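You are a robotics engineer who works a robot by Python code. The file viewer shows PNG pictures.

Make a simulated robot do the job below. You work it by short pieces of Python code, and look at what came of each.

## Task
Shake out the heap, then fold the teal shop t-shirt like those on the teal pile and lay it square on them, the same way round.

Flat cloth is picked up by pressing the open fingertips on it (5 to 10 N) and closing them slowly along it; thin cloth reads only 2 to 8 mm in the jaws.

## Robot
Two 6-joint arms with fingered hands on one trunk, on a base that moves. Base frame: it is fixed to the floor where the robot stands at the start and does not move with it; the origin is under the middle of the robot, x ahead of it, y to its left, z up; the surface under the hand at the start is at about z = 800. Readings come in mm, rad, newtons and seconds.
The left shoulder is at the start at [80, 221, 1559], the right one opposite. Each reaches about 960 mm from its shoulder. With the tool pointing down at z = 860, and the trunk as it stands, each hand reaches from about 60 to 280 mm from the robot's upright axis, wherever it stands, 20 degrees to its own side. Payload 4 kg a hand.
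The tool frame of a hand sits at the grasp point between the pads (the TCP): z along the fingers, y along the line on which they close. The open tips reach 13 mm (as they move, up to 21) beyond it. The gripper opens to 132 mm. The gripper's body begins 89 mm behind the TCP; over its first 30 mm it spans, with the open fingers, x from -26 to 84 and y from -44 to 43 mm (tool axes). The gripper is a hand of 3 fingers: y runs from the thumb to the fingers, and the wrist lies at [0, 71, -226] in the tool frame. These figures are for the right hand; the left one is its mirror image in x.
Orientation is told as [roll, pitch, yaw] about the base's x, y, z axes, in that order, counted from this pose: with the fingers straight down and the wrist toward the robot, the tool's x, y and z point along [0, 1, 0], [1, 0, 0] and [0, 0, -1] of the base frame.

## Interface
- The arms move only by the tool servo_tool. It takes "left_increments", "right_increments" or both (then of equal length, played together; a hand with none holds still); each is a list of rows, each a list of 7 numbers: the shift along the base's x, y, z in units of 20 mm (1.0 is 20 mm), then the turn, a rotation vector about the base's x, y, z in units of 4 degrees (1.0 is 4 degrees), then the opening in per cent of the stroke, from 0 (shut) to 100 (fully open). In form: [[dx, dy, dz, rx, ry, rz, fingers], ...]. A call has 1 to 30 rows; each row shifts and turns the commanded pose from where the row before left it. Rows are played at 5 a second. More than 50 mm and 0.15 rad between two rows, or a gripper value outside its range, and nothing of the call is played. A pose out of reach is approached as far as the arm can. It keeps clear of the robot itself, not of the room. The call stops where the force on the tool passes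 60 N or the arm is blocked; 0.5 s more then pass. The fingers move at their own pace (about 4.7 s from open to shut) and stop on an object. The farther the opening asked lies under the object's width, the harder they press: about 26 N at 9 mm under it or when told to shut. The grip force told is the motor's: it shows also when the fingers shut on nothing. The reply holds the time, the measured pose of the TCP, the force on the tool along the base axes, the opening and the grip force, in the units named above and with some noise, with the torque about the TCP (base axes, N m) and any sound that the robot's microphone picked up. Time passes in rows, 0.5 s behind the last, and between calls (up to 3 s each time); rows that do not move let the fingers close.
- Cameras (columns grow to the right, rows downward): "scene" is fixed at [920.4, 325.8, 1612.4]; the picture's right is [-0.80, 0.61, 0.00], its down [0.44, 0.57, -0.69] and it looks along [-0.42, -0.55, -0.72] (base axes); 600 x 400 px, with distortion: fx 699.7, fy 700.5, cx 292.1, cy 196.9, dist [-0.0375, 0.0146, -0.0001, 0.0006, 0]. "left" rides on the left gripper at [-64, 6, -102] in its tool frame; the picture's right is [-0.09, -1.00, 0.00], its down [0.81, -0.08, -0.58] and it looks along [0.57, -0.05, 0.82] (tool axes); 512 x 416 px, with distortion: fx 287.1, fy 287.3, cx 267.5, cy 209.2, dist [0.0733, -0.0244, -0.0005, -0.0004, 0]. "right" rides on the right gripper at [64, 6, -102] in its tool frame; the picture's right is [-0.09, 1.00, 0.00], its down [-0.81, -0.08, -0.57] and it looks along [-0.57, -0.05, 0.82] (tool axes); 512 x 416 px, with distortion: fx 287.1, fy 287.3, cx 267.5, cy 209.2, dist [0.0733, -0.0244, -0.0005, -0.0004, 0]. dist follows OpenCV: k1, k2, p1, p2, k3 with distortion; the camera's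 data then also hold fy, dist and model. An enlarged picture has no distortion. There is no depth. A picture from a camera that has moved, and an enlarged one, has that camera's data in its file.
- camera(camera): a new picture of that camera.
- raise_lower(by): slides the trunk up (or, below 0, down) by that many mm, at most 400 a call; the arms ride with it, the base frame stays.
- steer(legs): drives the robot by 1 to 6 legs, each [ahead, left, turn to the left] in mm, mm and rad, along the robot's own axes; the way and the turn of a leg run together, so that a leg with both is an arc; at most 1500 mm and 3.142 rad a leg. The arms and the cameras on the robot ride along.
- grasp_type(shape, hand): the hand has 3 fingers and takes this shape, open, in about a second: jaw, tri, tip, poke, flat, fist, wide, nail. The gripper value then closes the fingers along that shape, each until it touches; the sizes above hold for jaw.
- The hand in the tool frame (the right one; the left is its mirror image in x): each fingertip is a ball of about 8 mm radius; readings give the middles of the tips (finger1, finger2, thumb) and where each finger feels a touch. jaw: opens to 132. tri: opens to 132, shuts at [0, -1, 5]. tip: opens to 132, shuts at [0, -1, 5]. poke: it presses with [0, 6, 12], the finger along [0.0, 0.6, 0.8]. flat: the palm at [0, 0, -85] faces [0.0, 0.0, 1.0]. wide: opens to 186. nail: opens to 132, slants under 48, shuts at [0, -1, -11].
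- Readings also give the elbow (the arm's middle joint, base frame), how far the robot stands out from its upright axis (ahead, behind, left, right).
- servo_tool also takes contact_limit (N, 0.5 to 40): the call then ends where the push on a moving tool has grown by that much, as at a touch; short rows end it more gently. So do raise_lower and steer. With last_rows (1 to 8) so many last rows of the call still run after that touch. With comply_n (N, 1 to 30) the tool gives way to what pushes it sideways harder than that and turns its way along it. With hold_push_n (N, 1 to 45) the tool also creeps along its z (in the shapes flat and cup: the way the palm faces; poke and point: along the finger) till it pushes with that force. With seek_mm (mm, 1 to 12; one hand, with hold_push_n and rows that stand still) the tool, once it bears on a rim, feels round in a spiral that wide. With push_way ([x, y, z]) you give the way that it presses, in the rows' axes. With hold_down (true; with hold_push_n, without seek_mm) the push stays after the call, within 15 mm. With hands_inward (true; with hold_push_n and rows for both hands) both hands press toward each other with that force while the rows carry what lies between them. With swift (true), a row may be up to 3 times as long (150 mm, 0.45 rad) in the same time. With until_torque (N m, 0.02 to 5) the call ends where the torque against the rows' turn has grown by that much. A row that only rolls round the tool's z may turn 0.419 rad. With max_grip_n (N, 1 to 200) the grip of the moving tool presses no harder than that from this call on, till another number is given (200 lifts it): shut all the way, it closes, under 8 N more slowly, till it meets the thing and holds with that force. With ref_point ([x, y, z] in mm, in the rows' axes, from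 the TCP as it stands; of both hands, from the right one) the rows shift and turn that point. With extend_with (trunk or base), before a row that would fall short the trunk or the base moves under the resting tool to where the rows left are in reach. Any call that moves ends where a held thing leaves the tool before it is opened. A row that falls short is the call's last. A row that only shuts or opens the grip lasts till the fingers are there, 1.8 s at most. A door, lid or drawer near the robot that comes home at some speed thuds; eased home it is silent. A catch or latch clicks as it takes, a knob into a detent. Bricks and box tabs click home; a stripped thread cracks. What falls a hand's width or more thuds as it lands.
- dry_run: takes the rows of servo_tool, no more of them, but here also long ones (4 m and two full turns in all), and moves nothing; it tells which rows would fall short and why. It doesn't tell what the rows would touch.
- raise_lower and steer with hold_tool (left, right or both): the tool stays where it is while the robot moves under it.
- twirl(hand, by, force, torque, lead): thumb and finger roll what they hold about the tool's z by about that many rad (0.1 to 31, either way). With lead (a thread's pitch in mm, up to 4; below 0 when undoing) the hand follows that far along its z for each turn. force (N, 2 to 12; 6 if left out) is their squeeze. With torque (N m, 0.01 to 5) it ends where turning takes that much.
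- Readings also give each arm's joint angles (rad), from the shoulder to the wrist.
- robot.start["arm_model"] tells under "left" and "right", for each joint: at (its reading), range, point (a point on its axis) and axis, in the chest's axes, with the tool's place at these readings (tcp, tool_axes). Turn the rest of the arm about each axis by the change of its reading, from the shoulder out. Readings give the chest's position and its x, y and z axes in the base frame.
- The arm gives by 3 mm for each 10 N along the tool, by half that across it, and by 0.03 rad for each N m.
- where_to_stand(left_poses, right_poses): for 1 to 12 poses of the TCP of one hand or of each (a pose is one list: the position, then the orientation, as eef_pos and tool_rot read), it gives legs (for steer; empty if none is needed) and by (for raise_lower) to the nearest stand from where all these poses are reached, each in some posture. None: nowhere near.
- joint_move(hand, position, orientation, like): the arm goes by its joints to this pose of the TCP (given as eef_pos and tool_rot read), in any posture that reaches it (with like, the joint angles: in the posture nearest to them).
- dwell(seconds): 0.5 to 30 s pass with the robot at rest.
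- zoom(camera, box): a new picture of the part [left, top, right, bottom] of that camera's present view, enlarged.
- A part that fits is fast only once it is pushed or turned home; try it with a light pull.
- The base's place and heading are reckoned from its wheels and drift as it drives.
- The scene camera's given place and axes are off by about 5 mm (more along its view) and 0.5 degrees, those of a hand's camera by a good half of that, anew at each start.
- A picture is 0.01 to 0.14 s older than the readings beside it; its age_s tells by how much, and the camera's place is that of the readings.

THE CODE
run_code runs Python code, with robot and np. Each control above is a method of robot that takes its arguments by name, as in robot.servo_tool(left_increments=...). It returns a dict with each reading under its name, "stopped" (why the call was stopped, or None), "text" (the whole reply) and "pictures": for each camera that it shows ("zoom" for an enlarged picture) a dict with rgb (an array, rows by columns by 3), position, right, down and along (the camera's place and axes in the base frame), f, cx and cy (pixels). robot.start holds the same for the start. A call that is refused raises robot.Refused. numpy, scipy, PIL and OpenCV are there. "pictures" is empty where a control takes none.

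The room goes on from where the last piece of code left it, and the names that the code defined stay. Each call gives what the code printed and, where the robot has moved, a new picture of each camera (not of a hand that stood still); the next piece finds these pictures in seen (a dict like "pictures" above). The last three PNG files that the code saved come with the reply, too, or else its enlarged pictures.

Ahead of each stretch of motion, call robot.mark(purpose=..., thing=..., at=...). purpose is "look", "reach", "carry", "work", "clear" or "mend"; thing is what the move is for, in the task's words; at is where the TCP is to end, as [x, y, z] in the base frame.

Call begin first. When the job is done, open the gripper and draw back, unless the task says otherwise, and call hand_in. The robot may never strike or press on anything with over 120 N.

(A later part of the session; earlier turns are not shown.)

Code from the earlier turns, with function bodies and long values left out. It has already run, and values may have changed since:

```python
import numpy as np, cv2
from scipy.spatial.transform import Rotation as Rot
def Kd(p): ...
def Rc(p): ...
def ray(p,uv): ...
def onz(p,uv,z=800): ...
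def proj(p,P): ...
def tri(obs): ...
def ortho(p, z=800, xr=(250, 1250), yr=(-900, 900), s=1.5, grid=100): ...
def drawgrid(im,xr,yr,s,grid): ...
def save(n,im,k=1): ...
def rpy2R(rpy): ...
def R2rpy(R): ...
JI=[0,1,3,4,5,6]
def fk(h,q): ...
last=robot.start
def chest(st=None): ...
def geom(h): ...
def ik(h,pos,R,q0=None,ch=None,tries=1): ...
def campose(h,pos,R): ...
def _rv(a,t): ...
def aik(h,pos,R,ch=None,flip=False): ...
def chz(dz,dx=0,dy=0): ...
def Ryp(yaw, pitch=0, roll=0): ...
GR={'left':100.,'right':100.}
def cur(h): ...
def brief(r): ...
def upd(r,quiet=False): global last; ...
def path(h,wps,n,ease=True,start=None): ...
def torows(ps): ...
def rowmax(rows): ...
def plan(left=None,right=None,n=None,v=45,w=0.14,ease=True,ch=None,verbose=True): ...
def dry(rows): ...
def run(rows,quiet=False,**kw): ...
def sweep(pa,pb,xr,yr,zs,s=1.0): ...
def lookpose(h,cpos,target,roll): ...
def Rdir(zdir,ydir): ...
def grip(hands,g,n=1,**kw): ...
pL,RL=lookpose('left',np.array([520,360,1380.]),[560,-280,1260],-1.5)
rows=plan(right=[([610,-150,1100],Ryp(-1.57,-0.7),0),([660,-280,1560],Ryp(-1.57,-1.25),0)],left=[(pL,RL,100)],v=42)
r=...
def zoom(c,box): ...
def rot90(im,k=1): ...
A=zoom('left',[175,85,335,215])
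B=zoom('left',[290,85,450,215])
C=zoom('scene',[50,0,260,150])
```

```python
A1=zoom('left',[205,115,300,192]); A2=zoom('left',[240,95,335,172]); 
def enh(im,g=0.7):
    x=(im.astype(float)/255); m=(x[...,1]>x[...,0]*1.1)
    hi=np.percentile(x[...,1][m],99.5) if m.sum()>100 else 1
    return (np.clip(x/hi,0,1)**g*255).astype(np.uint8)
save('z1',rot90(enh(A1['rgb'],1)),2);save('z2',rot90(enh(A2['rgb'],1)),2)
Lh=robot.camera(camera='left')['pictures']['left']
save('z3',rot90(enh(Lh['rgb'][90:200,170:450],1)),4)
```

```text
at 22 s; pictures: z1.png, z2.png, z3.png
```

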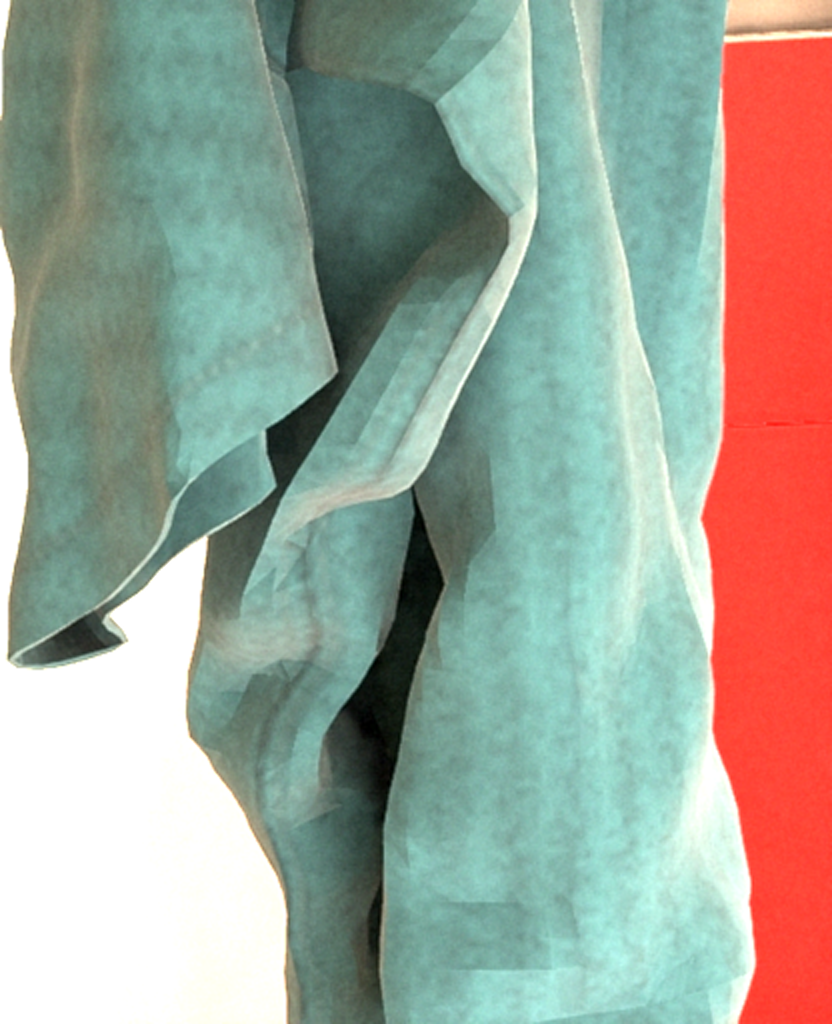

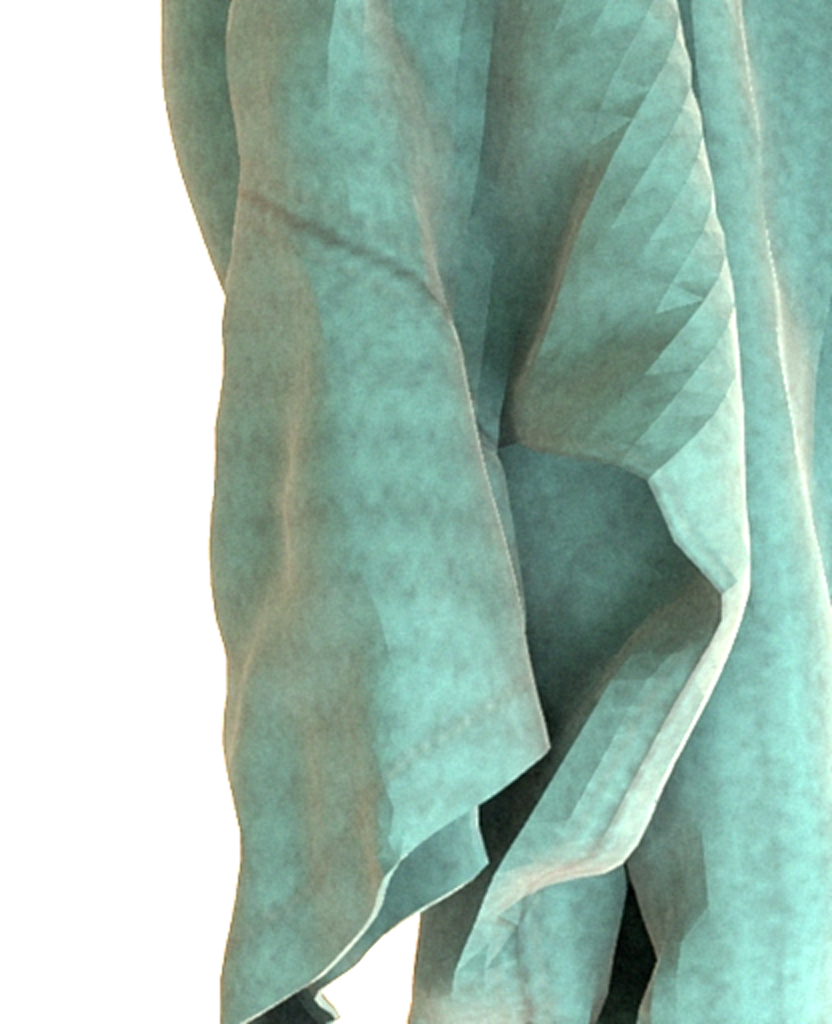

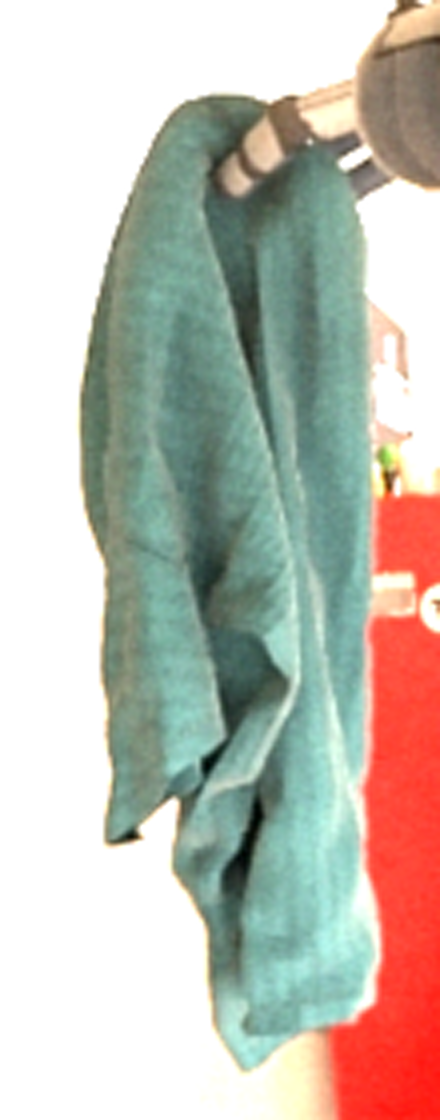

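```python
Rz=lambda a:_rv([0,0,1],a)
for pos in ([660,-280,1500],[620,-200,1500],[580,-200,1480],[660,-200,1480],[580,-300,1480]):
    for pitch in(-1.0,-1.25,-1.5):
        print(pos,pitch,[round(float(aik('right',pos,Rz(a)@Ryp(-1.57,pitch))[0]),2) for a in(0.4,0.6,0.8,1.0,1.2,1.4)])
for cp in ([600,300,1400],[700,280,1400],[750,250,1350]):
    print(cp)
    for roll in np.arange(-3,-0.9,0.5):
        p,R=lookpose('left',np.array(cp,float),[600,-250,1300],roll); m,q=aik('left',p,R)
        print('  ',roll,p.round(),R[:,2].round(2),round(m,2),q[JI].round(2),round(Rot.from_matrix(R@cur('left')[1].T).magnitude(),2))
```

```text
[660, -280, 1500] -1.0 [0.04, -0.06, -0.18, -0.31, -0.46, -0.62]
[660, -280, 1500] -1.25 [0.21, 0.1, -0.04, -0.19, -0.35, -0.53]
[660, -280, 1500] -1.5 [0.38, 0.24, 0.09, -0.08, -0.26, -0.46]
[620, -200, 1500] -1.0 [0.06, -0.01, -0.1, -0.21, -0.34, -0.48]
[620, -200, 1500] -1.25 [0.25, 0.16, 0.05, -0.08, -0.22, -0.38]
[620, -200, 1500] -1.5 [0.34, 0.33, 0.19, 0.04, -0.11, -0.28]
[580, -200, 1480] -1.0 [0.04, -0.02, -0.11, -0.21, -0.33, -0.46]
[580, -200, 1480] -1.25 [0.23, 0.15, 0.04, -0.08, -0.21, -0.36]
[580, -200, 1480] -1.5 [0.23, 0.31, 0.17, 0.03, -0.11, -0.27]
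[660, -200, 1480] -1.0 [0.1, 0.01, -0.1, -0.22, -0.36, -0.51]
[660, -200, 1480] -1.25 [0.29, 0.18, 0.05, -0.09, -0.25, -0.42]
[660, -200, 1480] -1.5 [0.48, 0.34, 0.19, 0.02, -0.15, -0.34]
[580, -300, 1480] -1.0 [-0.02, -0.11, -0.21, -0.33, -0.47, -0.61]
[580, -300, 1480] -1.25 [0.15, 0.04, -0.08, -0.21, -0.36, -0.51]
[580, -300, 1480] -1.5 [0.31, 0.18, 0.03, -0.11, -0.27, -0.43]
[600, 300, 1400]
   -3.0 [ 601.  182. 1373.] [ 0.08 -0.7  -0.71] 0.2 [ 0.28  0.55  1.99  0.88 -1.63 -2.8 ] 1.48
   -2.5 [ 603.  182. 1374.] [ 0.34 -0.72 -0.6 ] -0.04 [ 0.33  0.37  2.09  1.13 -1.3   3.04] 0.99
   -2.0 [ 605.  182. 1376.] [ 0.52 -0.76 -0.38] 0.53 [ 0.37  0.24  2.03  1.59 -1.12  2.38] 0.49
   -1.5 [ 606.  181. 1379.] [ 0.57 -0.81 -0.11] 0.71 [ 0.37  0.23  1.85  2.06 -1.27  1.69] 0.06
   -1.0 [ 605.  181. 1381.] [ 0.48 -0.86  0.16] 0.37 [ 0.35  0.32  1.58  2.32 -1.64  1.17] 0.52
[700, 280, 1400]
   -3.0 [ 679.  164. 1372.] [-0.05 -0.7  -0.71] -0.02 [ 0.22  0.75  1.58  0.96 -1.56 -3.02] 1.47
   -2.5 [ 681.  164. 1373.] [ 0.2  -0.77 -0.6 ] 0.16 [ 0.27  0.59  1.69  1.27 -1.31  2.84] 0.98
   -2.0 [ 683.  163. 1376.] [ 0.37 -0.84 -0.38] 0.77 [ 0.3   0.5   1.63  1.71 -1.23  2.23] 0.51
   -1.5 [ 684.  162. 1378.] [ 0.41 -0.9  -0.11] 0.58 [ 0.3   0.51  1.42  2.12 -1.43  1.61] 0.25
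   -1.0 [ 683.  162. 1381.] [ 0.32 -0.94  0.16] 0.16 [ 0.27  0.64  1.07  2.33 -1.84  1.09] 0.6
[750, 250, 1350]
   -3.0 [ 716.  135. 1333.] [-0.14 -0.75 -0.64] -0.09 [ 0.18  0.81  1.27  1.07 -1.46  3.09] 1.48
   -2.5 [ 719.  135. 1334.] [ 0.11 -0.84 -0.54] 0.36 [ 0.22  0.66  1.39  1.42 -1.27  2.64] 1.01
   -2.0 [ 721.  134. 1336.] [ 0.27 -0.91 -0.32] 0.73 [ 0.24  0.59  1.31  1.86 -1.28  2.03] 0.57
   -1.5 [ 721.  133. 1339.] [ 0.31 -0.95 -0.04] 0.44 [ 0.22  0.64  1.03  2.22 -1.57  1.43] 0.36
   -1.0 [ 720.  133. 1341.] [ 0.22 -0.95  0.23] -0.06 [ 0.19  1.    0.21  2.25 -2.18  0.74] 0.66
at 22 s; pictures: none, as the robot has not moved
```

```python
pL,RL=lookpose('left',np.array([690,270,1400.]),[600,-240,1290],-1.65)
rows=plan(right=[([640,-240,1490],Rz(0.8)@Ryp(-1.57,-1.5),0)],left=[(pL,RL,100)],v=40,w=0.11)
r=robot.dry_run(**{h+'_increments':rows[h] for h in rows}); print(r['text'])
if 'every row' in r['text']:
    robot.mark(purpose='reach',thing="the t-shirt's shoulder",at=[float(x) for x in pL])
    r=run(rows)
```

```text
left n 10 max [20.92  0.03] min margin 0.59 at 0 end 0.68
right n 10 max [10.43  0.1 ] min margin 0.13 at 9 end 0.13
every row is in reach
left fingertips at the last pose, as now bent (base frame): [[691.0, 173.0, 1303.0], [669.0, 163.0, 1300.0], [673.0, 131.0, 1446.0]]
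right fingertips at the last pose, as now bent (base frame): [[651.0, -244.0, 1502.0], [651.0, -246.0, 1478.0], [632.0, -233.0, 1490.0]]
t 24.4 stopped None
  left [674.0, 153.5, 1374.0] [-0.607, 1.304, 1.396] F [3.8, -0.4, 0.1] w 131.8 gf 0.2
  right [639.8, -240.2, 1489.8] [1.508, -0.003, -0.775] F [0.8, -1.6, 3.3] w 15.1 gf 25.8
  base [-2.1, -1.0, -0.002] chest [5.0, -0.4, 1558.6]
   left joints allow a turn about the tool's z of: [1.047, -0.873] | right joints allow a turn about the tool's z of: [2.094, -0.349]
at 25 s; pictures: scene, right, left
```

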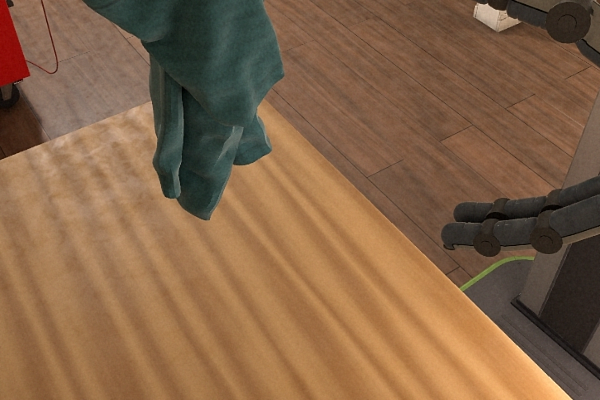

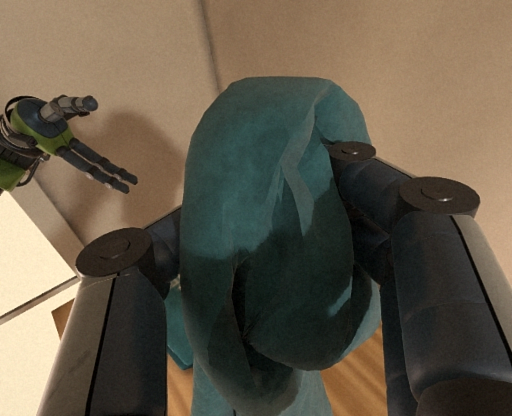

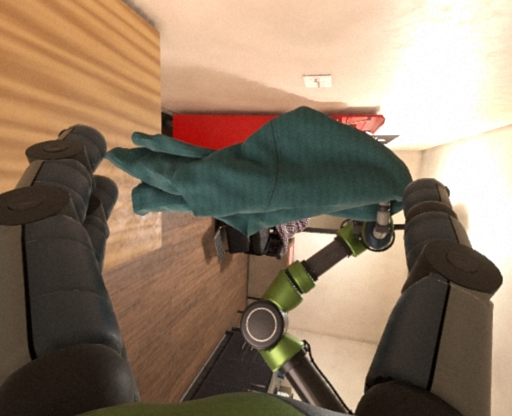

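```python
L2=robot.camera(camera='left')['pictures']['left']
A=zoom('left',[120,90,290,240]); B=zoom('left',[250,90,420,240]); C=zoom('scene',[50,0,290,220])
save('z1',rot90(enh(A['rgb'],1)),2);save('z2',rot90(enh(B['rgb'],1)),2);save('z3',enh(C['rgb'],1),2)
```

```text
at 27 s; pictures: z1.png, z2.png, z3.png
```

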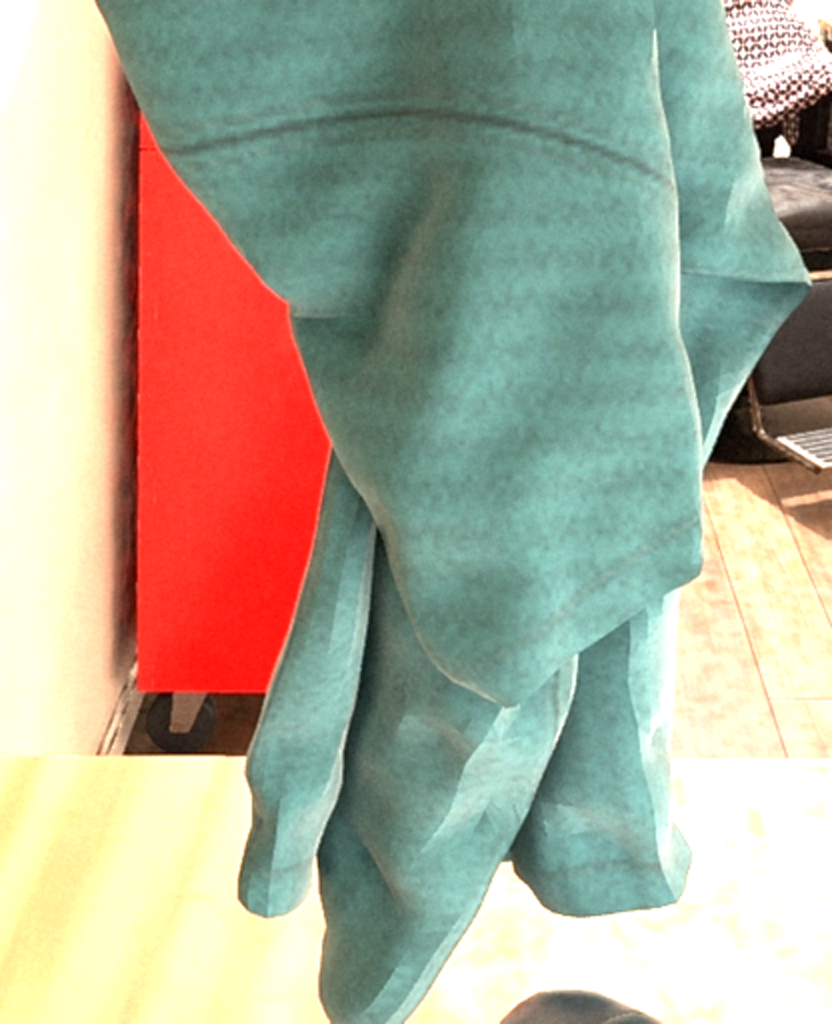

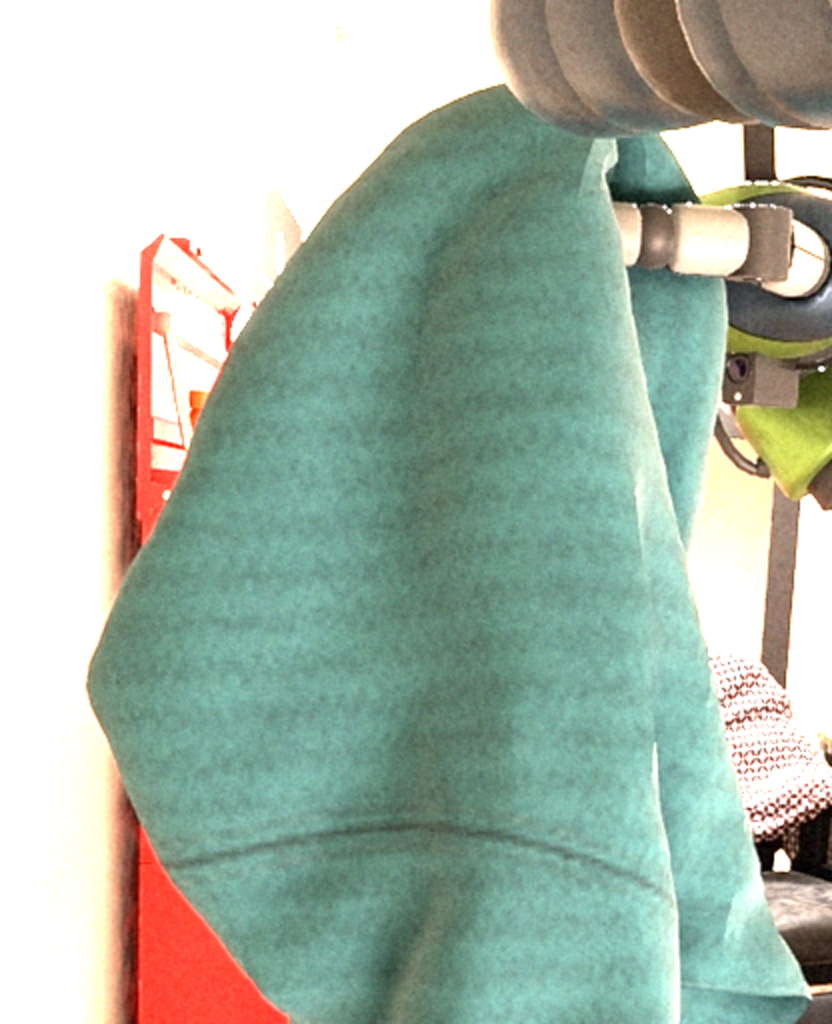

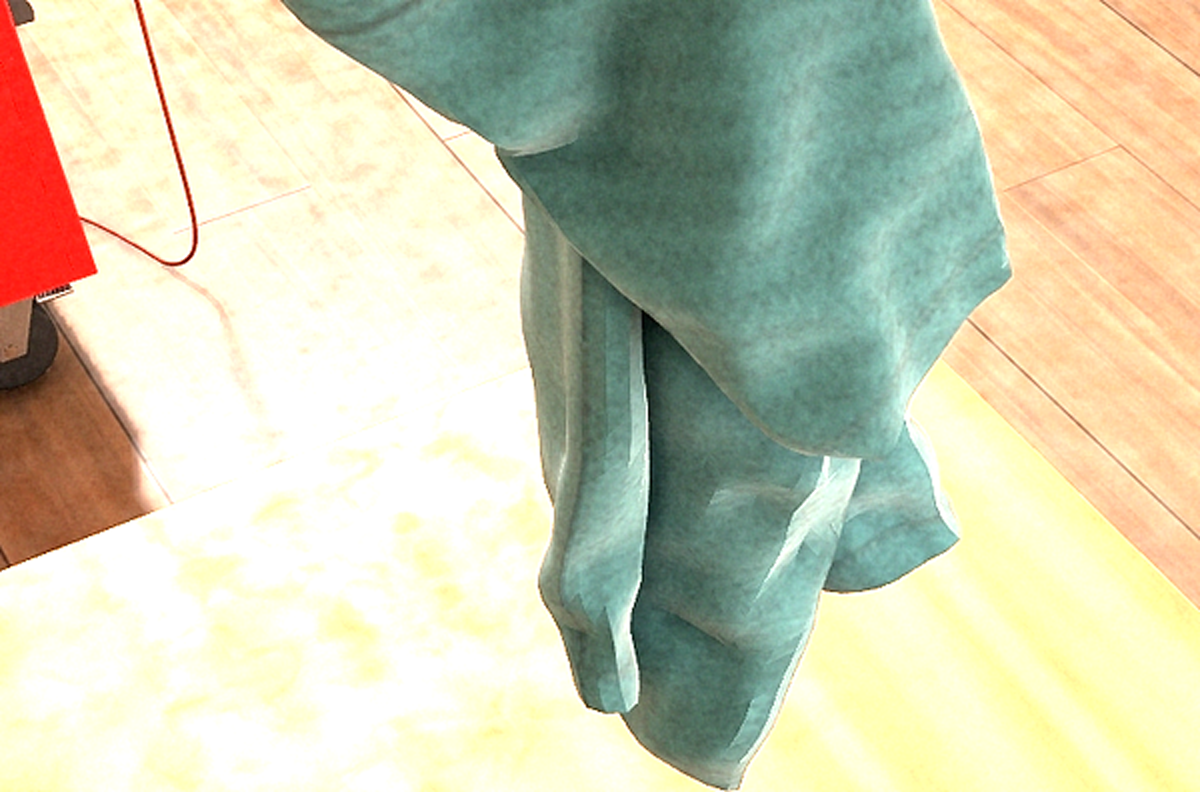

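```python
def unrot(z,uv,k=2):  # pixel in rot90(1)-and-scaled picture -> pixel of the zoom
    W=z['rgb'].shape[1]; u,v=(uv[0]+0.5)/k-0.5,(uv[1]+0.5)/k-0.5
    return (W-1-v,u)
def sc(uv,k=2): return ((uv[0]+0.5)/k-0.5,(uv[1]+0.5)/k-0.5)
for n,a,c in (('kink',(290,305),(500,148)),('sleeve top',(510,705),(890,455)),('sleeve under',(700,575),(1012,272)),('seam left',(165,155),(322,30))):
    X,e=tri([(A,unrot(A,a)),(C,sc(c))]); print(n,X.round(),e)
print(C['rgb'].shape)
for n,uv in(('bulge',(90,690)),('seamL',(165,865)),('seamM',(430,825)),('seamR',(675,900))):
    v=ray(B,unrot(B,uv))[0]; o=B['position']
    print(n,[ (o+v*((y-o[1])/v[1])).round().tolist() for y in(-150,-200,-250)])
C2=zoom('scene',[70,0,190,80]); save('z1',enh(C2['rgb'],1),2)
```

```text
kink [ 710. -172. 1262.] [array([3.3, 2.9]), array([-1.4,  4.8])]
sleeve top [ 649.  -97. 1183.] [array([4.7, 3.2]), array([-1.1,  5.1])]
sleeve under [ 600. -109. 1212.] [array([4.9, 3.8]), array([-2. ,  5.7])]
seam left [ 745. -180. 1302.] [array([4.4, 4. ]), array([-2.1,  6.8])]
(396, 600, 3)
bulge [[761.0, -150.0, 1351.0], [770.0, -200.0, 1345.0], [778.0, -250.0, 1340.0]]
seamL [[743.0, -150.0, 1307.0], [749.0, -200.0, 1296.0], [756.0, -250.0, 1285.0]]
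seamM [[676.0, -150.0, 1321.0], [674.0, -200.0, 1311.0], [673.0, -250.0, 1302.0]]
seamR [[609.0, -150.0, 1303.0], [599.0, -200.0, 1292.0], [590.0, -250.0, 1280.0]]
at 27 s; pictures: z1.png
```

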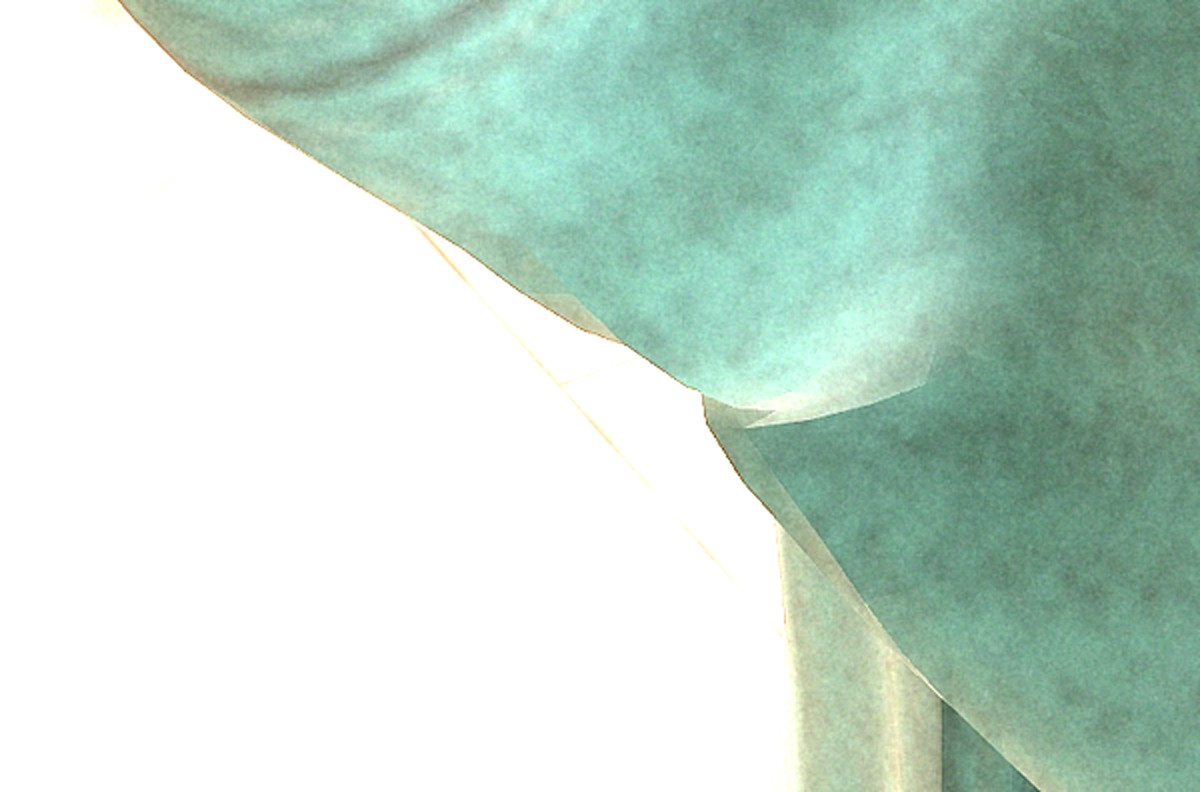

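```python
pR,RR=cur('right')
S=np.array([735,-172,1312.]); n=np.array([0.42,0.87,0.25]); n/=np.linalg.norm(n)
out=np.array([0.8,-0.3,-0.5]); out-=n*(out@n); out/=np.linalg.norm(out)
res=[]
for dx in(-200,-150,-100,-50):
 for dy in(0,80,160,240):
  for dz in(0,100,200):
    d=np.array([dx,dy,dz]); mr=aik('right',pR+d,RR)[0]
    if mr<0.08: continue
    for az in(-160,-145,-130,-115):
      for el in(-15,0,20,40):
        z=np.array([np.cos(np.radians(az))*np.cos(np.radians(el)),np.sin(np.radians(az))*np.cos(np.radians(el)),np.sin(np.radians(el))])
        for sg in(1,-1):
          for tw in(-0.4,0,0.4):
            R=_rv(z,tw)@Rdir(z,sg*n); m,q=aik('left',S+d,R)
            if m>0.1: res.append((round(float(abs(R[:,1]@n)),2),round(float(-z@out),2),round(float(m),2),round(float(mr),2),d.tolist(),az,el,sg,tw,q[JI].round(2).tolist()))
res.sort(key=lambda r:-(r[0]+r[1]+min(r[2],0.3)))
for r_ in res[:25]: print(r_)
print(last['left_joint angles'])
```

```text
(0.86, 0.85, 0.3, 0.29, [-200, 0, 200], -160, 40, 1, 0.4, [-0.41, 0.92, 0.82, 1.91, -1.63, -2.22])
(0.86, 0.85, 0.31, 0.15, [-200, 80, 200], -160, 40, 1, 0.4, [-0.29, 0.81, 1.03, 1.95, -1.7, -2.09])
(0.93, 0.85, 0.14, 0.29, [-200, 0, 200], -160, 40, 1, 0, [-0.41, 1.04, 0.65, 1.77, -1.86, -2.0])
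(0.86, 0.85, 0.14, 0.2, [-150, 160, 200], -160, 40, 1, 0.4, [-0.16, 0.94, 0.79, 1.97, -1.86, -2.15])
(0.76, 0.82, 0.25, 0.29, [-200, 0, 200], -160, 20, 1, 0.4, [-0.38, 1.04, 0.77, 1.74, -1.69, -2.5])
(0.87, 0.72, 0.24, 0.29, [-200, 0, 200], -145, 40, 1, 0, [-0.38, 0.88, 0.98, 1.71, -1.76, -1.68])
(0.8, 0.72, 0.37, 0.21, [-200, 0, 100], -145, 40, 1, 0.4, [-0.38, 0.76, 0.88, 1.79, -1.57, -2.21])
(0.8, 0.72, 0.5, 0.29, [-200, 0, 200], -145, 40, 1, 0.4, [-0.38, 0.79, 1.11, 1.78, -1.51, -1.95])
(0.8, 0.72, 0.4, 0.15, [-200, 80, 200], -145, 40, 1, 0.4, [-0.25, 0.71, 1.26, 1.82, -1.61, -1.86])
(0.86, 0.85, 0.11, 0.28, [-150, 80, 200], -160, 40, 1, 0.4, [-0.27, 1.04, 0.6, 1.92, -1.79, -2.28])
(0.8, 0.72, 0.35, 0.28, [-150, 80, 200], -145, 40, 1, 0.4, [-0.23, 0.87, 0.95, 1.82, -1.66, -1.99])
(0.76, 0.82, 0.23, 0.15, [-200, 80, 200], -160, 20, 1, 0.4, [-0.27, 0.94, 0.98, 1.79, -1.77, -2.37])
(0.87, 0.72, 0.21, 0.21, [-200, 0, 100], -145, 40, 1, 0, [-0.38, 0.86, 0.73, 1.65, -1.8, -1.96])
(0.82, 0.82, 0.14, 0.29, [-200, 0, 200], -160, 20, 1, 0, [-0.38, 1.14, 0.65, 1.55, -1.86, -2.25])
(0.8, 0.72, 0.25, 0.2, [-150, 160, 200], -145, 40, 1, 0.4, [-0.11, 0.82, 1.05, 1.86, -1.76, -1.91])
(0.8, 0.72, 0.24, 0.36, [-150, 0, 200], -145, 40, 1, 0.4, [-0.35, 0.97, 0.76, 1.79, -1.57, -2.11])
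(0.87, 0.72, 0.15, 0.15, [-200, 80, 200], -145, 40, 1, 0, [-0.26, 0.8, 1.14, 1.78, -1.86, -1.58])
(0.83, 0.57, 0.3, 0.29, [-200, 0, 200], -130, 40, 1, 0, [-0.35, 0.77, 1.21, 1.65, -1.71, -1.37])
(0.8, 0.72, 0.18, 0.11, [-150, 160, 100], -145, 40, 1, 0.4, [-0.11, 0.8, 0.8, 1.8, -1.83, -2.18])
(0.83, 0.57, 0.28, 0.21, [-200, 0, 100], -130, 40, 1, 0, [-0.35, 0.71, 1.02, 1.62, -1.72, -1.62])
(0.8, 0.72, 0.15, 0.19, [-150, 80, 100], -145, 40, 1, 0.4, [-0.23, 0.87, 0.66, 1.78, -1.73, -2.28])
(0.8, 0.72, 0.14, 0.18, [-150, 240, 200], -145, 40, 1, 0.4, [0.01, 0.81, 1.08, 1.91, -1.87, -1.86])
(0.83, 0.57, 0.26, 0.36, [-150, 0, 200], -130, 40, 1, 0, [-0.33, 0.93, 0.9, 1.64, -1.74, -1.52])
(0.76, 0.57, 0.31, 0.11, [-200, 0, 0], -130, 40, 1, 0.4, [-0.35, 0.64, 0.83, 1.69, -1.5, -2.19])
(0.76, 0.57, 0.54, 0.21, [-200, 0, 100], -130, 40, 1, 0.4, [-0.35, 0.62, 1.16, 1.67, -1.47, -1.89])
[0.293, 0.449, 0.0, 1.588, 1.983, -1.33, 1.801]
at 27 s; pictures: none, as the robot has not moved
```

```python
q0=np.array(last['left_joint angles'])
res=[]
for dx in(-200,-150,-100,-50):
 for dy in(0,80,160):
  for dz in(0,100,200):
    d=np.array([dx,dy,dz]); mr=aik('right',pR+d,RR)[0]
    if mr<0.08: continue
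    for az in(-160,-145,-130,-115,-100):
      for el in(-15,0,15,30,45):
        z=np.array([np.cos(np.radians(az))*np.cos(np.radians(el)),np.sin(np.radians(az))*np.cos(np.radians(el)),np.sin(np.radians(el))])
        for tw in(-0.8,-0.4,0,0.4,0.8):
            R=_rv(z,tw)@Rdir(z,-n); m,q=aik('left',S+d,R)
            if m>0.08: res.append((round(float(abs(R[:,1]@n)),2),round(float(-z@out),2),round(float(m),2),round(float(mr),2),d.tolist(),az,el,tw,q[JI].round(2).tolist()))
res.sort(key=lambda r:-(r[0]+r[1]+min(r[2],0.3)))
for r_ in res[:25]: print(r_)
```

```text
(0.55, 0.71, 0.08, 0.29, [-200, 0, 200], -145, 30, -0.8, [-0.46, 0.84, 0.84, 2.78, -1.54, 2.2])
(0.46, 0.64, 0.2, 0.15, [-200, 80, 200], -145, 15, -0.8, [-0.31, 0.86, 0.95, 2.66, -1.72, 2.25])
(0.51, 0.54, 0.25, 0.15, [-200, 80, 200], -130, 30, -0.8, [-0.3, 0.55, 1.38, 2.61, -1.13, 2.49])
(0.51, 0.54, 0.24, 0.2, [-150, 160, 200], -130, 30, -0.8, [-0.15, 0.64, 1.23, 2.62, -1.26, 2.59])
(0.46, 0.64, 0.18, 0.29, [-200, 0, 200], -145, 15, -0.8, [-0.42, 0.99, 0.69, 2.61, -1.77, 2.09])
(0.51, 0.54, 0.23, 0.29, [-200, 0, 200], -130, 30, -0.8, [-0.43, 0.63, 1.24, 2.63, -1.12, 2.34])
(0.51, 0.54, 0.23, 0.28, [-150, 80, 200], -130, 30, -0.8, [-0.28, 0.69, 1.13, 2.63, -1.24, 2.45])
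(0.51, 0.54, 0.22, 0.35, [-100, 160, 200], -130, 30, -0.8, [-0.13, 0.81, 0.91, 2.64, -1.39, 2.53])
(0.51, 0.54, 0.21, 0.36, [-150, 0, 200], -130, 30, -0.8, [-0.4, 0.79, 0.96, 2.65, -1.25, 2.3])
(0.51, 0.54, 0.21, 0.11, [-150, 160, 100], -130, 30, -0.8, [-0.15, 0.63, 0.96, 2.65, -1.51, 2.45])
(0.51, 0.54, 0.21, 0.37, [-100, 80, 200], -130, 30, -0.8, [-0.26, 0.88, 0.78, 2.65, -1.39, 2.39])
(0.51, 0.54, 0.2, 0.19, [-150, 80, 100], -130, 30, -0.8, [-0.28, 0.69, 0.84, 2.66, -1.49, 2.31])
(0.51, 0.54, 0.19, 0.21, [-200, 0, 100], -130, 30, -0.8, [-0.43, 0.62, 0.98, 2.68, -1.37, 2.2])
(0.5, 0.45, 0.29, 0.29, [-200, 0, 200], -130, 15, -0.4, [-0.39, 0.8, 1.05, 2.57, -1.54, 1.94])
(0.65, 0.35, 0.23, 0.15, [-200, 80, 200], -115, 30, -0.4, [-0.3, 0.44, 1.56, 2.63, -0.98, 2.24])
(0.65, 0.35, 0.23, 0.2, [-150, 160, 200], -115, 30, -0.4, [-0.13, 0.53, 1.42, 2.64, -1.1, 2.36])
(0.6, 0.43, 0.2, 0.2, [-150, 160, 200], -115, 45, -0.8, [-0.19, 0.42, 1.51, 2.67, -0.83, 2.69])
(0.46, 0.64, 0.12, 0.2, [-150, 160, 200], -145, 15, -0.8, [-0.17, 0.99, 0.68, 2.7, -1.89, 2.31])
(0.65, 0.35, 0.21, 0.28, [-150, 80, 200], -115, 30, -0.4, [-0.27, 0.57, 1.34, 2.66, -1.06, 2.22])
(0.5, 0.45, 0.25, 0.15, [-200, 80, 200], -130, 15, -0.4, [-0.27, 0.72, 1.21, 2.61, -1.54, 2.08])
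(0.5, 0.45, 0.25, 0.28, [-150, 80, 200], -130, 15, -0.4, [-0.25, 0.89, 0.89, 2.61, -1.68, 2.02])
(0.65, 0.35, 0.2, 0.35, [-100, 160, 200], -115, 30, -0.4, [-0.12, 0.67, 1.17, 2.66, -1.2, 2.32])
(0.6, 0.43, 0.17, 0.35, [-100, 160, 200], -115, 45, -0.8, [-0.17, 0.56, 1.29, 2.69, -0.91, 2.66])
(0.65, 0.35, 0.19, 0.29, [-200, 0, 200], -115, 30, -0.4, [-0.44, 0.52, 1.43, 2.67, -0.96, 2.07])
(0.5, 0.45, 0.23, 0.21, [-200, 0, 100], -130, 15, -0.4, [-0.39, 0.79, 0.79, 2.56, -1.78, 1.79])
at 27 s; pictures: none, as the robot has not moved
```

```python
d=np.array([-150,60,170.]); S1=S+d
az,el=-132,22
zz=np.array([np.cos(np.radians(az))*np.cos(np.radians(el)),np.sin(np.radians(az))*np.cos(np.radians(el)),np.sin(np.radians(el))])
RG=_rv(zz,-0.55)@Rdir(zz,-n); print(RG.round(2),abs(RG[:,1]@n))
for b in(0,80,160,220): print(b,aik('left',S1-b*zz,RG))
pre=S1-170*zz+np.array([-15,15,0])
rows=plan(right=[(pR+d,RR,0)],left=[(pre,RG,100)],v=28,w=0.1)
r=robot.dry_run(**{h+'_increments':rows[h] for h in rows}); print(r['text'])
```

```text
[[-0.71 -0.33 -0.62]
 [ 0.7  -0.2  -0.69]
 [ 0.11 -0.92  0.37]] 0.5460078341920794
0 (np.float64(0.19768182279450208), array([-0.29767807,  0.84908962,  0.        ,  0.81067825,  2.66465818,
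       -1.62439589,  2.08386085]))
80 (np.float64(-0.13765497343787025), array([-0.19945362,  1.11142326,  0.        ,  0.21169517,  2.64066749,
       -1.96773303,  2.01126738]))
160 (np.float64(-0.6234561540941238), array([-0.1114347 ,  1.09366739,  0.        ,  0.21169517,  2.6487199 ,
       -2.0239863 ,  2.08420373]))
220 (np.float64(-1.0202070765149833), array([-0.05192322,  1.08326654,  0.        ,  0.21169517,  2.65634696,
       -2.06014466,  2.1355916 ]))
left n 16 max [10.04  0.1 ] min margin -0.54 at 15 end -0.54
right n 16 max [16.75  0.  ] min margin 0.14 at 0 end 0.27
left hand would fall short: row 12, 13, 14, 15 (row 12: joint 5 at its end (1 is at the shoulder); short by 7.0 mm and 0.07 rad; the last pose is in reach with the trunk moved by -200.0 mm; with extend_with the robot looks for a place from which the rows are in reach)
left fingertips at the last pose, as now bent (base frame): [[656.0, -6.0, 1351.0], [639.0, 11.0, 1354.0], [699.0, 33.0, 1489.0]]
right fingertips at the last pose, as now bent (base frame): [[502.0, -184.0, 1671.0], [500.0, -186.0, 1647.0], [484.0, -172.0, 1659.0]]
at 27 s; pictures: scene
```

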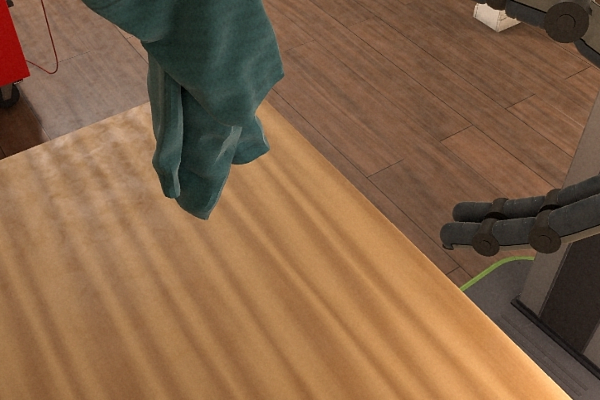

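```python
for d in ([-170,60,190.],[-170,20,190.],[-150,40,220.],[-170,40,250.]):
    d=np.array(d); S1=S+d
    print(d,[round(float(aik('left',S1-b*zz,RG)[0]),2) for b in(0,30,50,70)],[round(float(aik('right',pR+d+b*zz,RR)[0]),2) for b in(0,50,90,120)])
```

```text
[-170.   60.  190.] [0.2, 0.19, 0.19, 0.17] [0.24, 0.25, 0.27, 0.3]
[-170.   20.  190.] [0.21, 0.2, 0.18, 0.08] [0.31, 0.33, 0.36, 0.39]
[-150.   40.  220.] [0.2, 0.2, 0.14, 0.04] [0.37, 0.38, 0.4, 0.43]
[-170.   40.  250.] [0.21, 0.2, 0.19, 0.19] [0.36, 0.38, 0.42, 0.45]
at 27 s; pictures: none, as the robot has not moved
```

```python
d=np.array([-165,50,215.]); S1=S+d
rows=plan(right=[(pR+d+75*zz,RR,0)],left=[(S1-60*zz+np.array([-10,10,0]),RG,100)],v=28,w=0.1)
r=robot.dry_run(**{h+'_increments':rows[h] for h in rows}); print(r['text'])
if 'every row' in r['text']:
    robot.mark(purpose='reach',thing="the t-shirt's shoulder",at=[float(x) for x in S1])
    r=run(rows)
```

```text
left n 16 max [19.32  0.1 ] min margin 0.19 at 15 end 0.19
right n 16 max [23.02  0.  ] min margin 0.14 at 0 end 0.33
every row is in reach
left fingertips at the last pose, as now bent (base frame): [[578.0, -97.0, 1437.0], [561.0, -80.0, 1439.0], [620.0, -58.0, 1575.0]]
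right fingertips at the last pose, as now bent (base frame): [[440.0, -245.0, 1745.0], [438.0, -247.0, 1721.0], [422.0, -233.0, 1733.0]]
t 31.2 stopped None
  left [597.6, -70.3, 1503.9] [2.85, 1.168, -2.614] F [3.5, 0.2, 1.4] w 131.8 gf 0.1
  right [428.3, -240.3, 1733.4] [1.506, -0.004, -0.775] F [0.3, -2.0, 2.4] w 15.1 gf 25.9
  base [-2.1, -1.0, -0.002] chest [5.2, -2.0, 1558.6]
   left joints allow a turn about the tool's z of: [0.524, -0.698] | right joints allow a turn about the tool's z of: [1.222, -0.873]
at 31 s; pictures: scene, right, left
```

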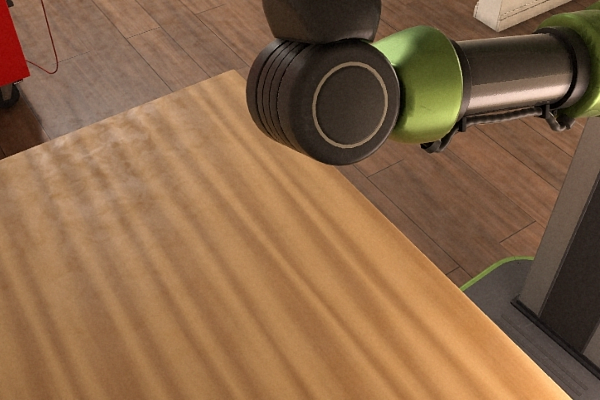

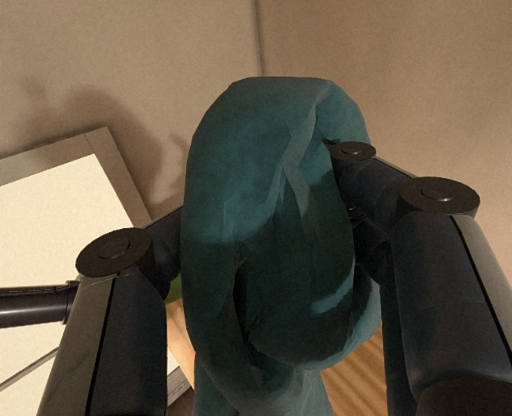

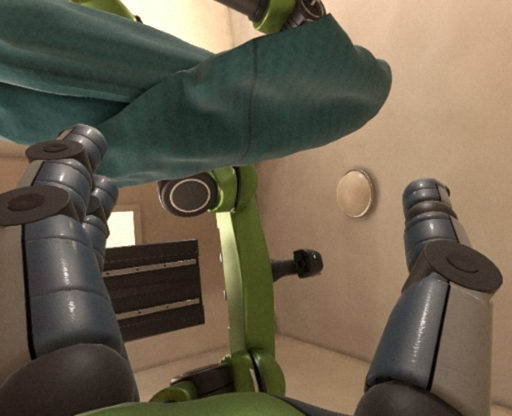

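```python
L3=robot.camera(camera='left')['pictures']['left']
D=zoom('left',[150,0,400,203]); save('z1',rot90(enh(D['rgb'],1)),2)
E=zoom('left',[200,10,320,110]); save('z2',rot90(enh(E['rgb'],1)),2)
shift=cur('right')[0]-pR; print(shift)
def moved(p,sh):
    q=dict(p); q['position']=p['position']+sh; return q
for nme,X in (('seamleft',[745,-180,1302]),('kink',[710,-172,1262]),('S',S),('bulge',[768,-190,1346])):
    uv=proj(D,np.array(X)+shift)[0]; print(nme,(np.array(X)+shift).round(),'in z1',(2*uv[1]).round(),(2*(511-uv[0])).round())
```

```text
[-2.115e+02 -1.000e-01  2.436e+02]
seamleft [ 534. -180. 1546.] in z1 271.0 555.0
kink [ 499. -172. 1506.] in z1 394.0 815.0
S [ 524. -172. 1556.] in z1 351.0 522.0
bulge [ 556. -190. 1590.] in z1 175.0 286.0
at 33 s; pictures: z1.png, z2.png
```

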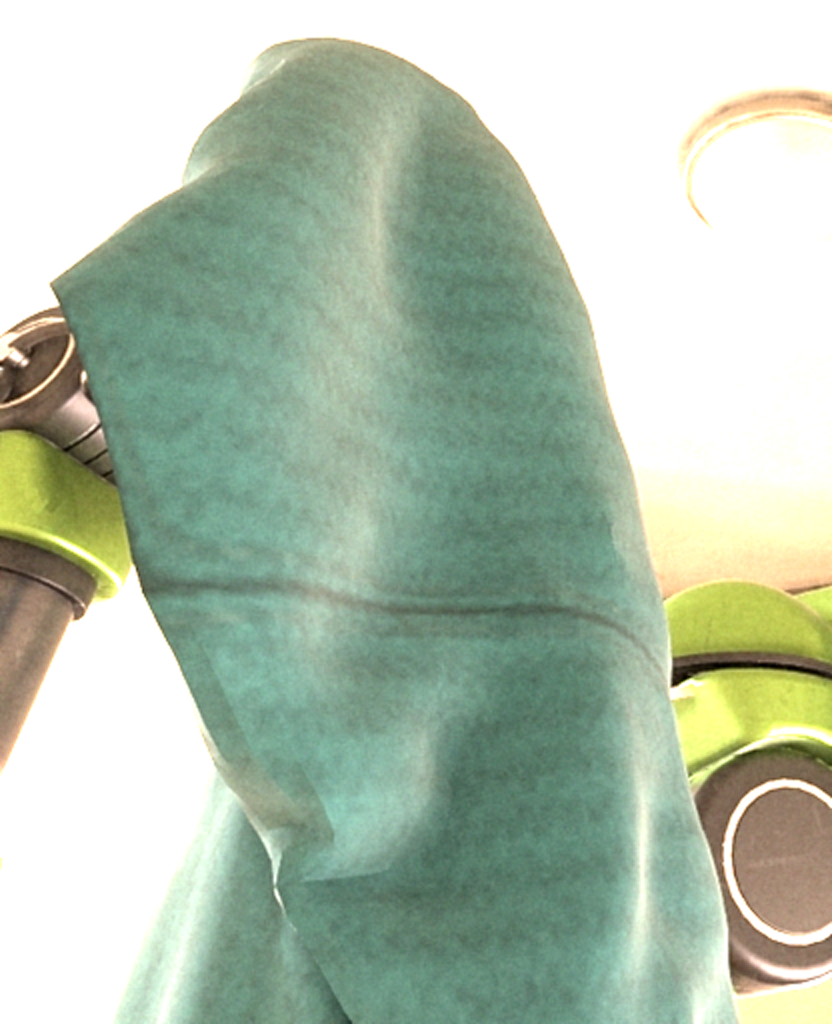

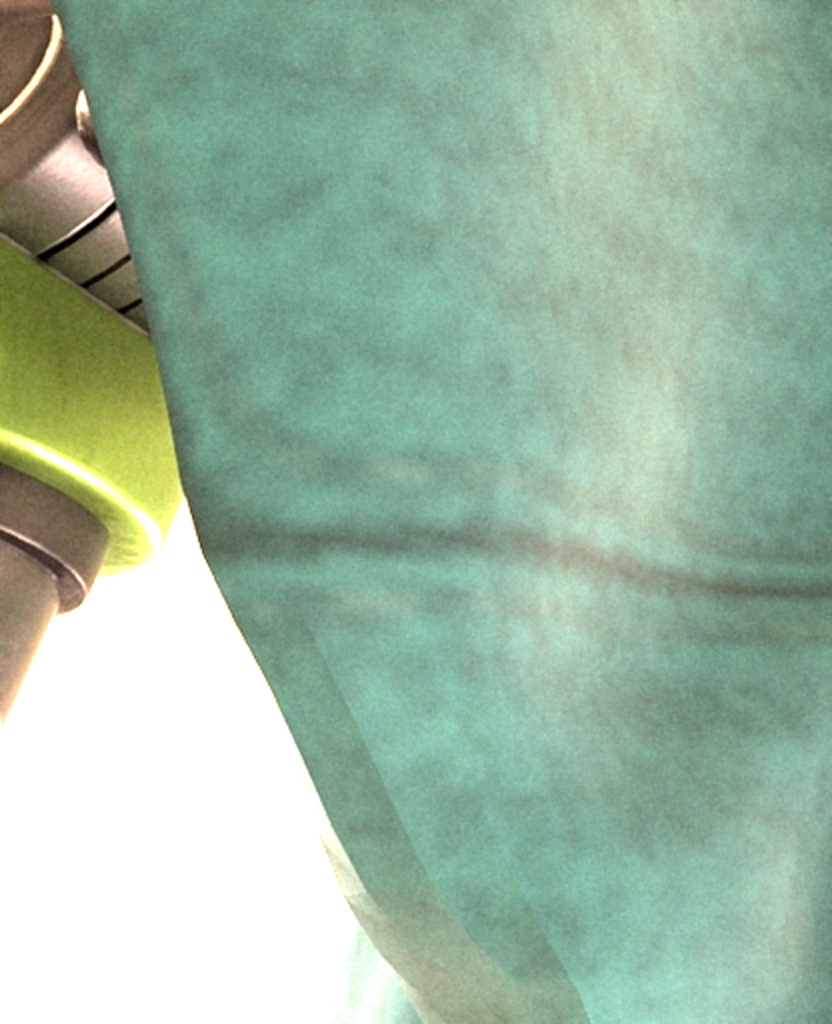

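```python
Am,Bm,Cm=moved(A,shift),moved(B,shift),moved(C,shift)
pts={}
for nme,obs in (('shoulder',[(Bm,unrot(B,(165,865))),(D,unrot(D,(148,592)))]),('kink',[(Am,unrot(A,(290,305))),(D,unrot(D,(290,880)))]),('corner',[(Bm,unrot(B,(88,690))),(D,unrot(D,(52,288)))]),('crease end',[(Am,unrot(A,(365,320))),(D,unrot(D,(395,870)))])):
    X,e=tri(obs); pts[nme]=X; print(nme,X.round(),e)
# the seam curve: match by epipolar lines
sb=np.array([(165,865),(230,852),(300,838),(370,828),(430,825),(500,832),(560,848),(620,872),(675,900)],float)
sd=np.array([(148,592),(220,586),(290,587),(340,600),(400,607),(480,609),(560,610),(610,625),(668,675)],float)
from scipy.interpolate import interp1d
sdd=interp1d(np.arange(len(sd)),sd,axis=0)(np.linspace(0,len(sd)-1,200))
for b_ in sb:
    es=[tri([(Bm,unrot(B,b_)),(D,unrot(D,x))]) for x in sdd]
    i=int(np.argmin([np.linalg.norm(e[1][1]) for e in es])); print(b_,sdd[i].round(),es[i][0].round(),es[i][1])
print(cur('left')[0],D['position'])
```

```text
shoulder [ 538. -200. 1540.] [array([-0.2,  0.2]), array([ 0.2, -0.1])]
kink [ 500. -192. 1496.] [array([-1.9,  0.8]), array([ 2.9, -1.1])]
corner [ 561. -210. 1589.] [array([ 1.3, -1.2]), array([-3.,  1.])]
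crease end [ 480. -182. 1498.] [array([ 2.4, -0.7]), array([-3.4,  1.3])]
[165. 865.] [148. 592.] [ 538. -200. 1540.] [array([-0.2,  0.2]), array([ 0.2, -0.1])]
[230. 852.] [277. 587.] [ 519. -190. 1547.] [array([-0. ,  0.1]), array([-0.1, -0. ])]
[300. 838.] [339. 600.] [ 499. -189. 1552.] [array([-0.1,  0.1]), array([-0. , -0.1])]
[370. 828.] [418. 607.] [ 480. -183. 1556.] [array([-0.2,  0.1]), array([ 0.1, -0.1])]
[430. 825.] [505. 609.] [ 464. -171. 1560.] [array([-0.1,  0.1]), array([ 0. , -0.1])]
[500. 832.] [596. 621.] [ 446. -156. 1562.] [array([-0. ,  0.1]), array([-0.1, -0.1])]
[560. 848.] [638. 649.] [ 430. -151. 1560.] [array([0., 0.]), array([-0.1, -0. ])]
[620. 872.] [668. 675.] [ 414. -147. 1556.] [array([ 2.5, -0.9]), array([-2.6,  0.9])]
[675. 900.] [668. 675.] [ 401. -149. 1554.] [array([13.2, -5.4]), array([-12.9,   5.5])]
[ 597.6  -70.3 1503.9] [ 703.5  -45.9 1453.2]
at 33 s; pictures: none, as the robot has not moved
```

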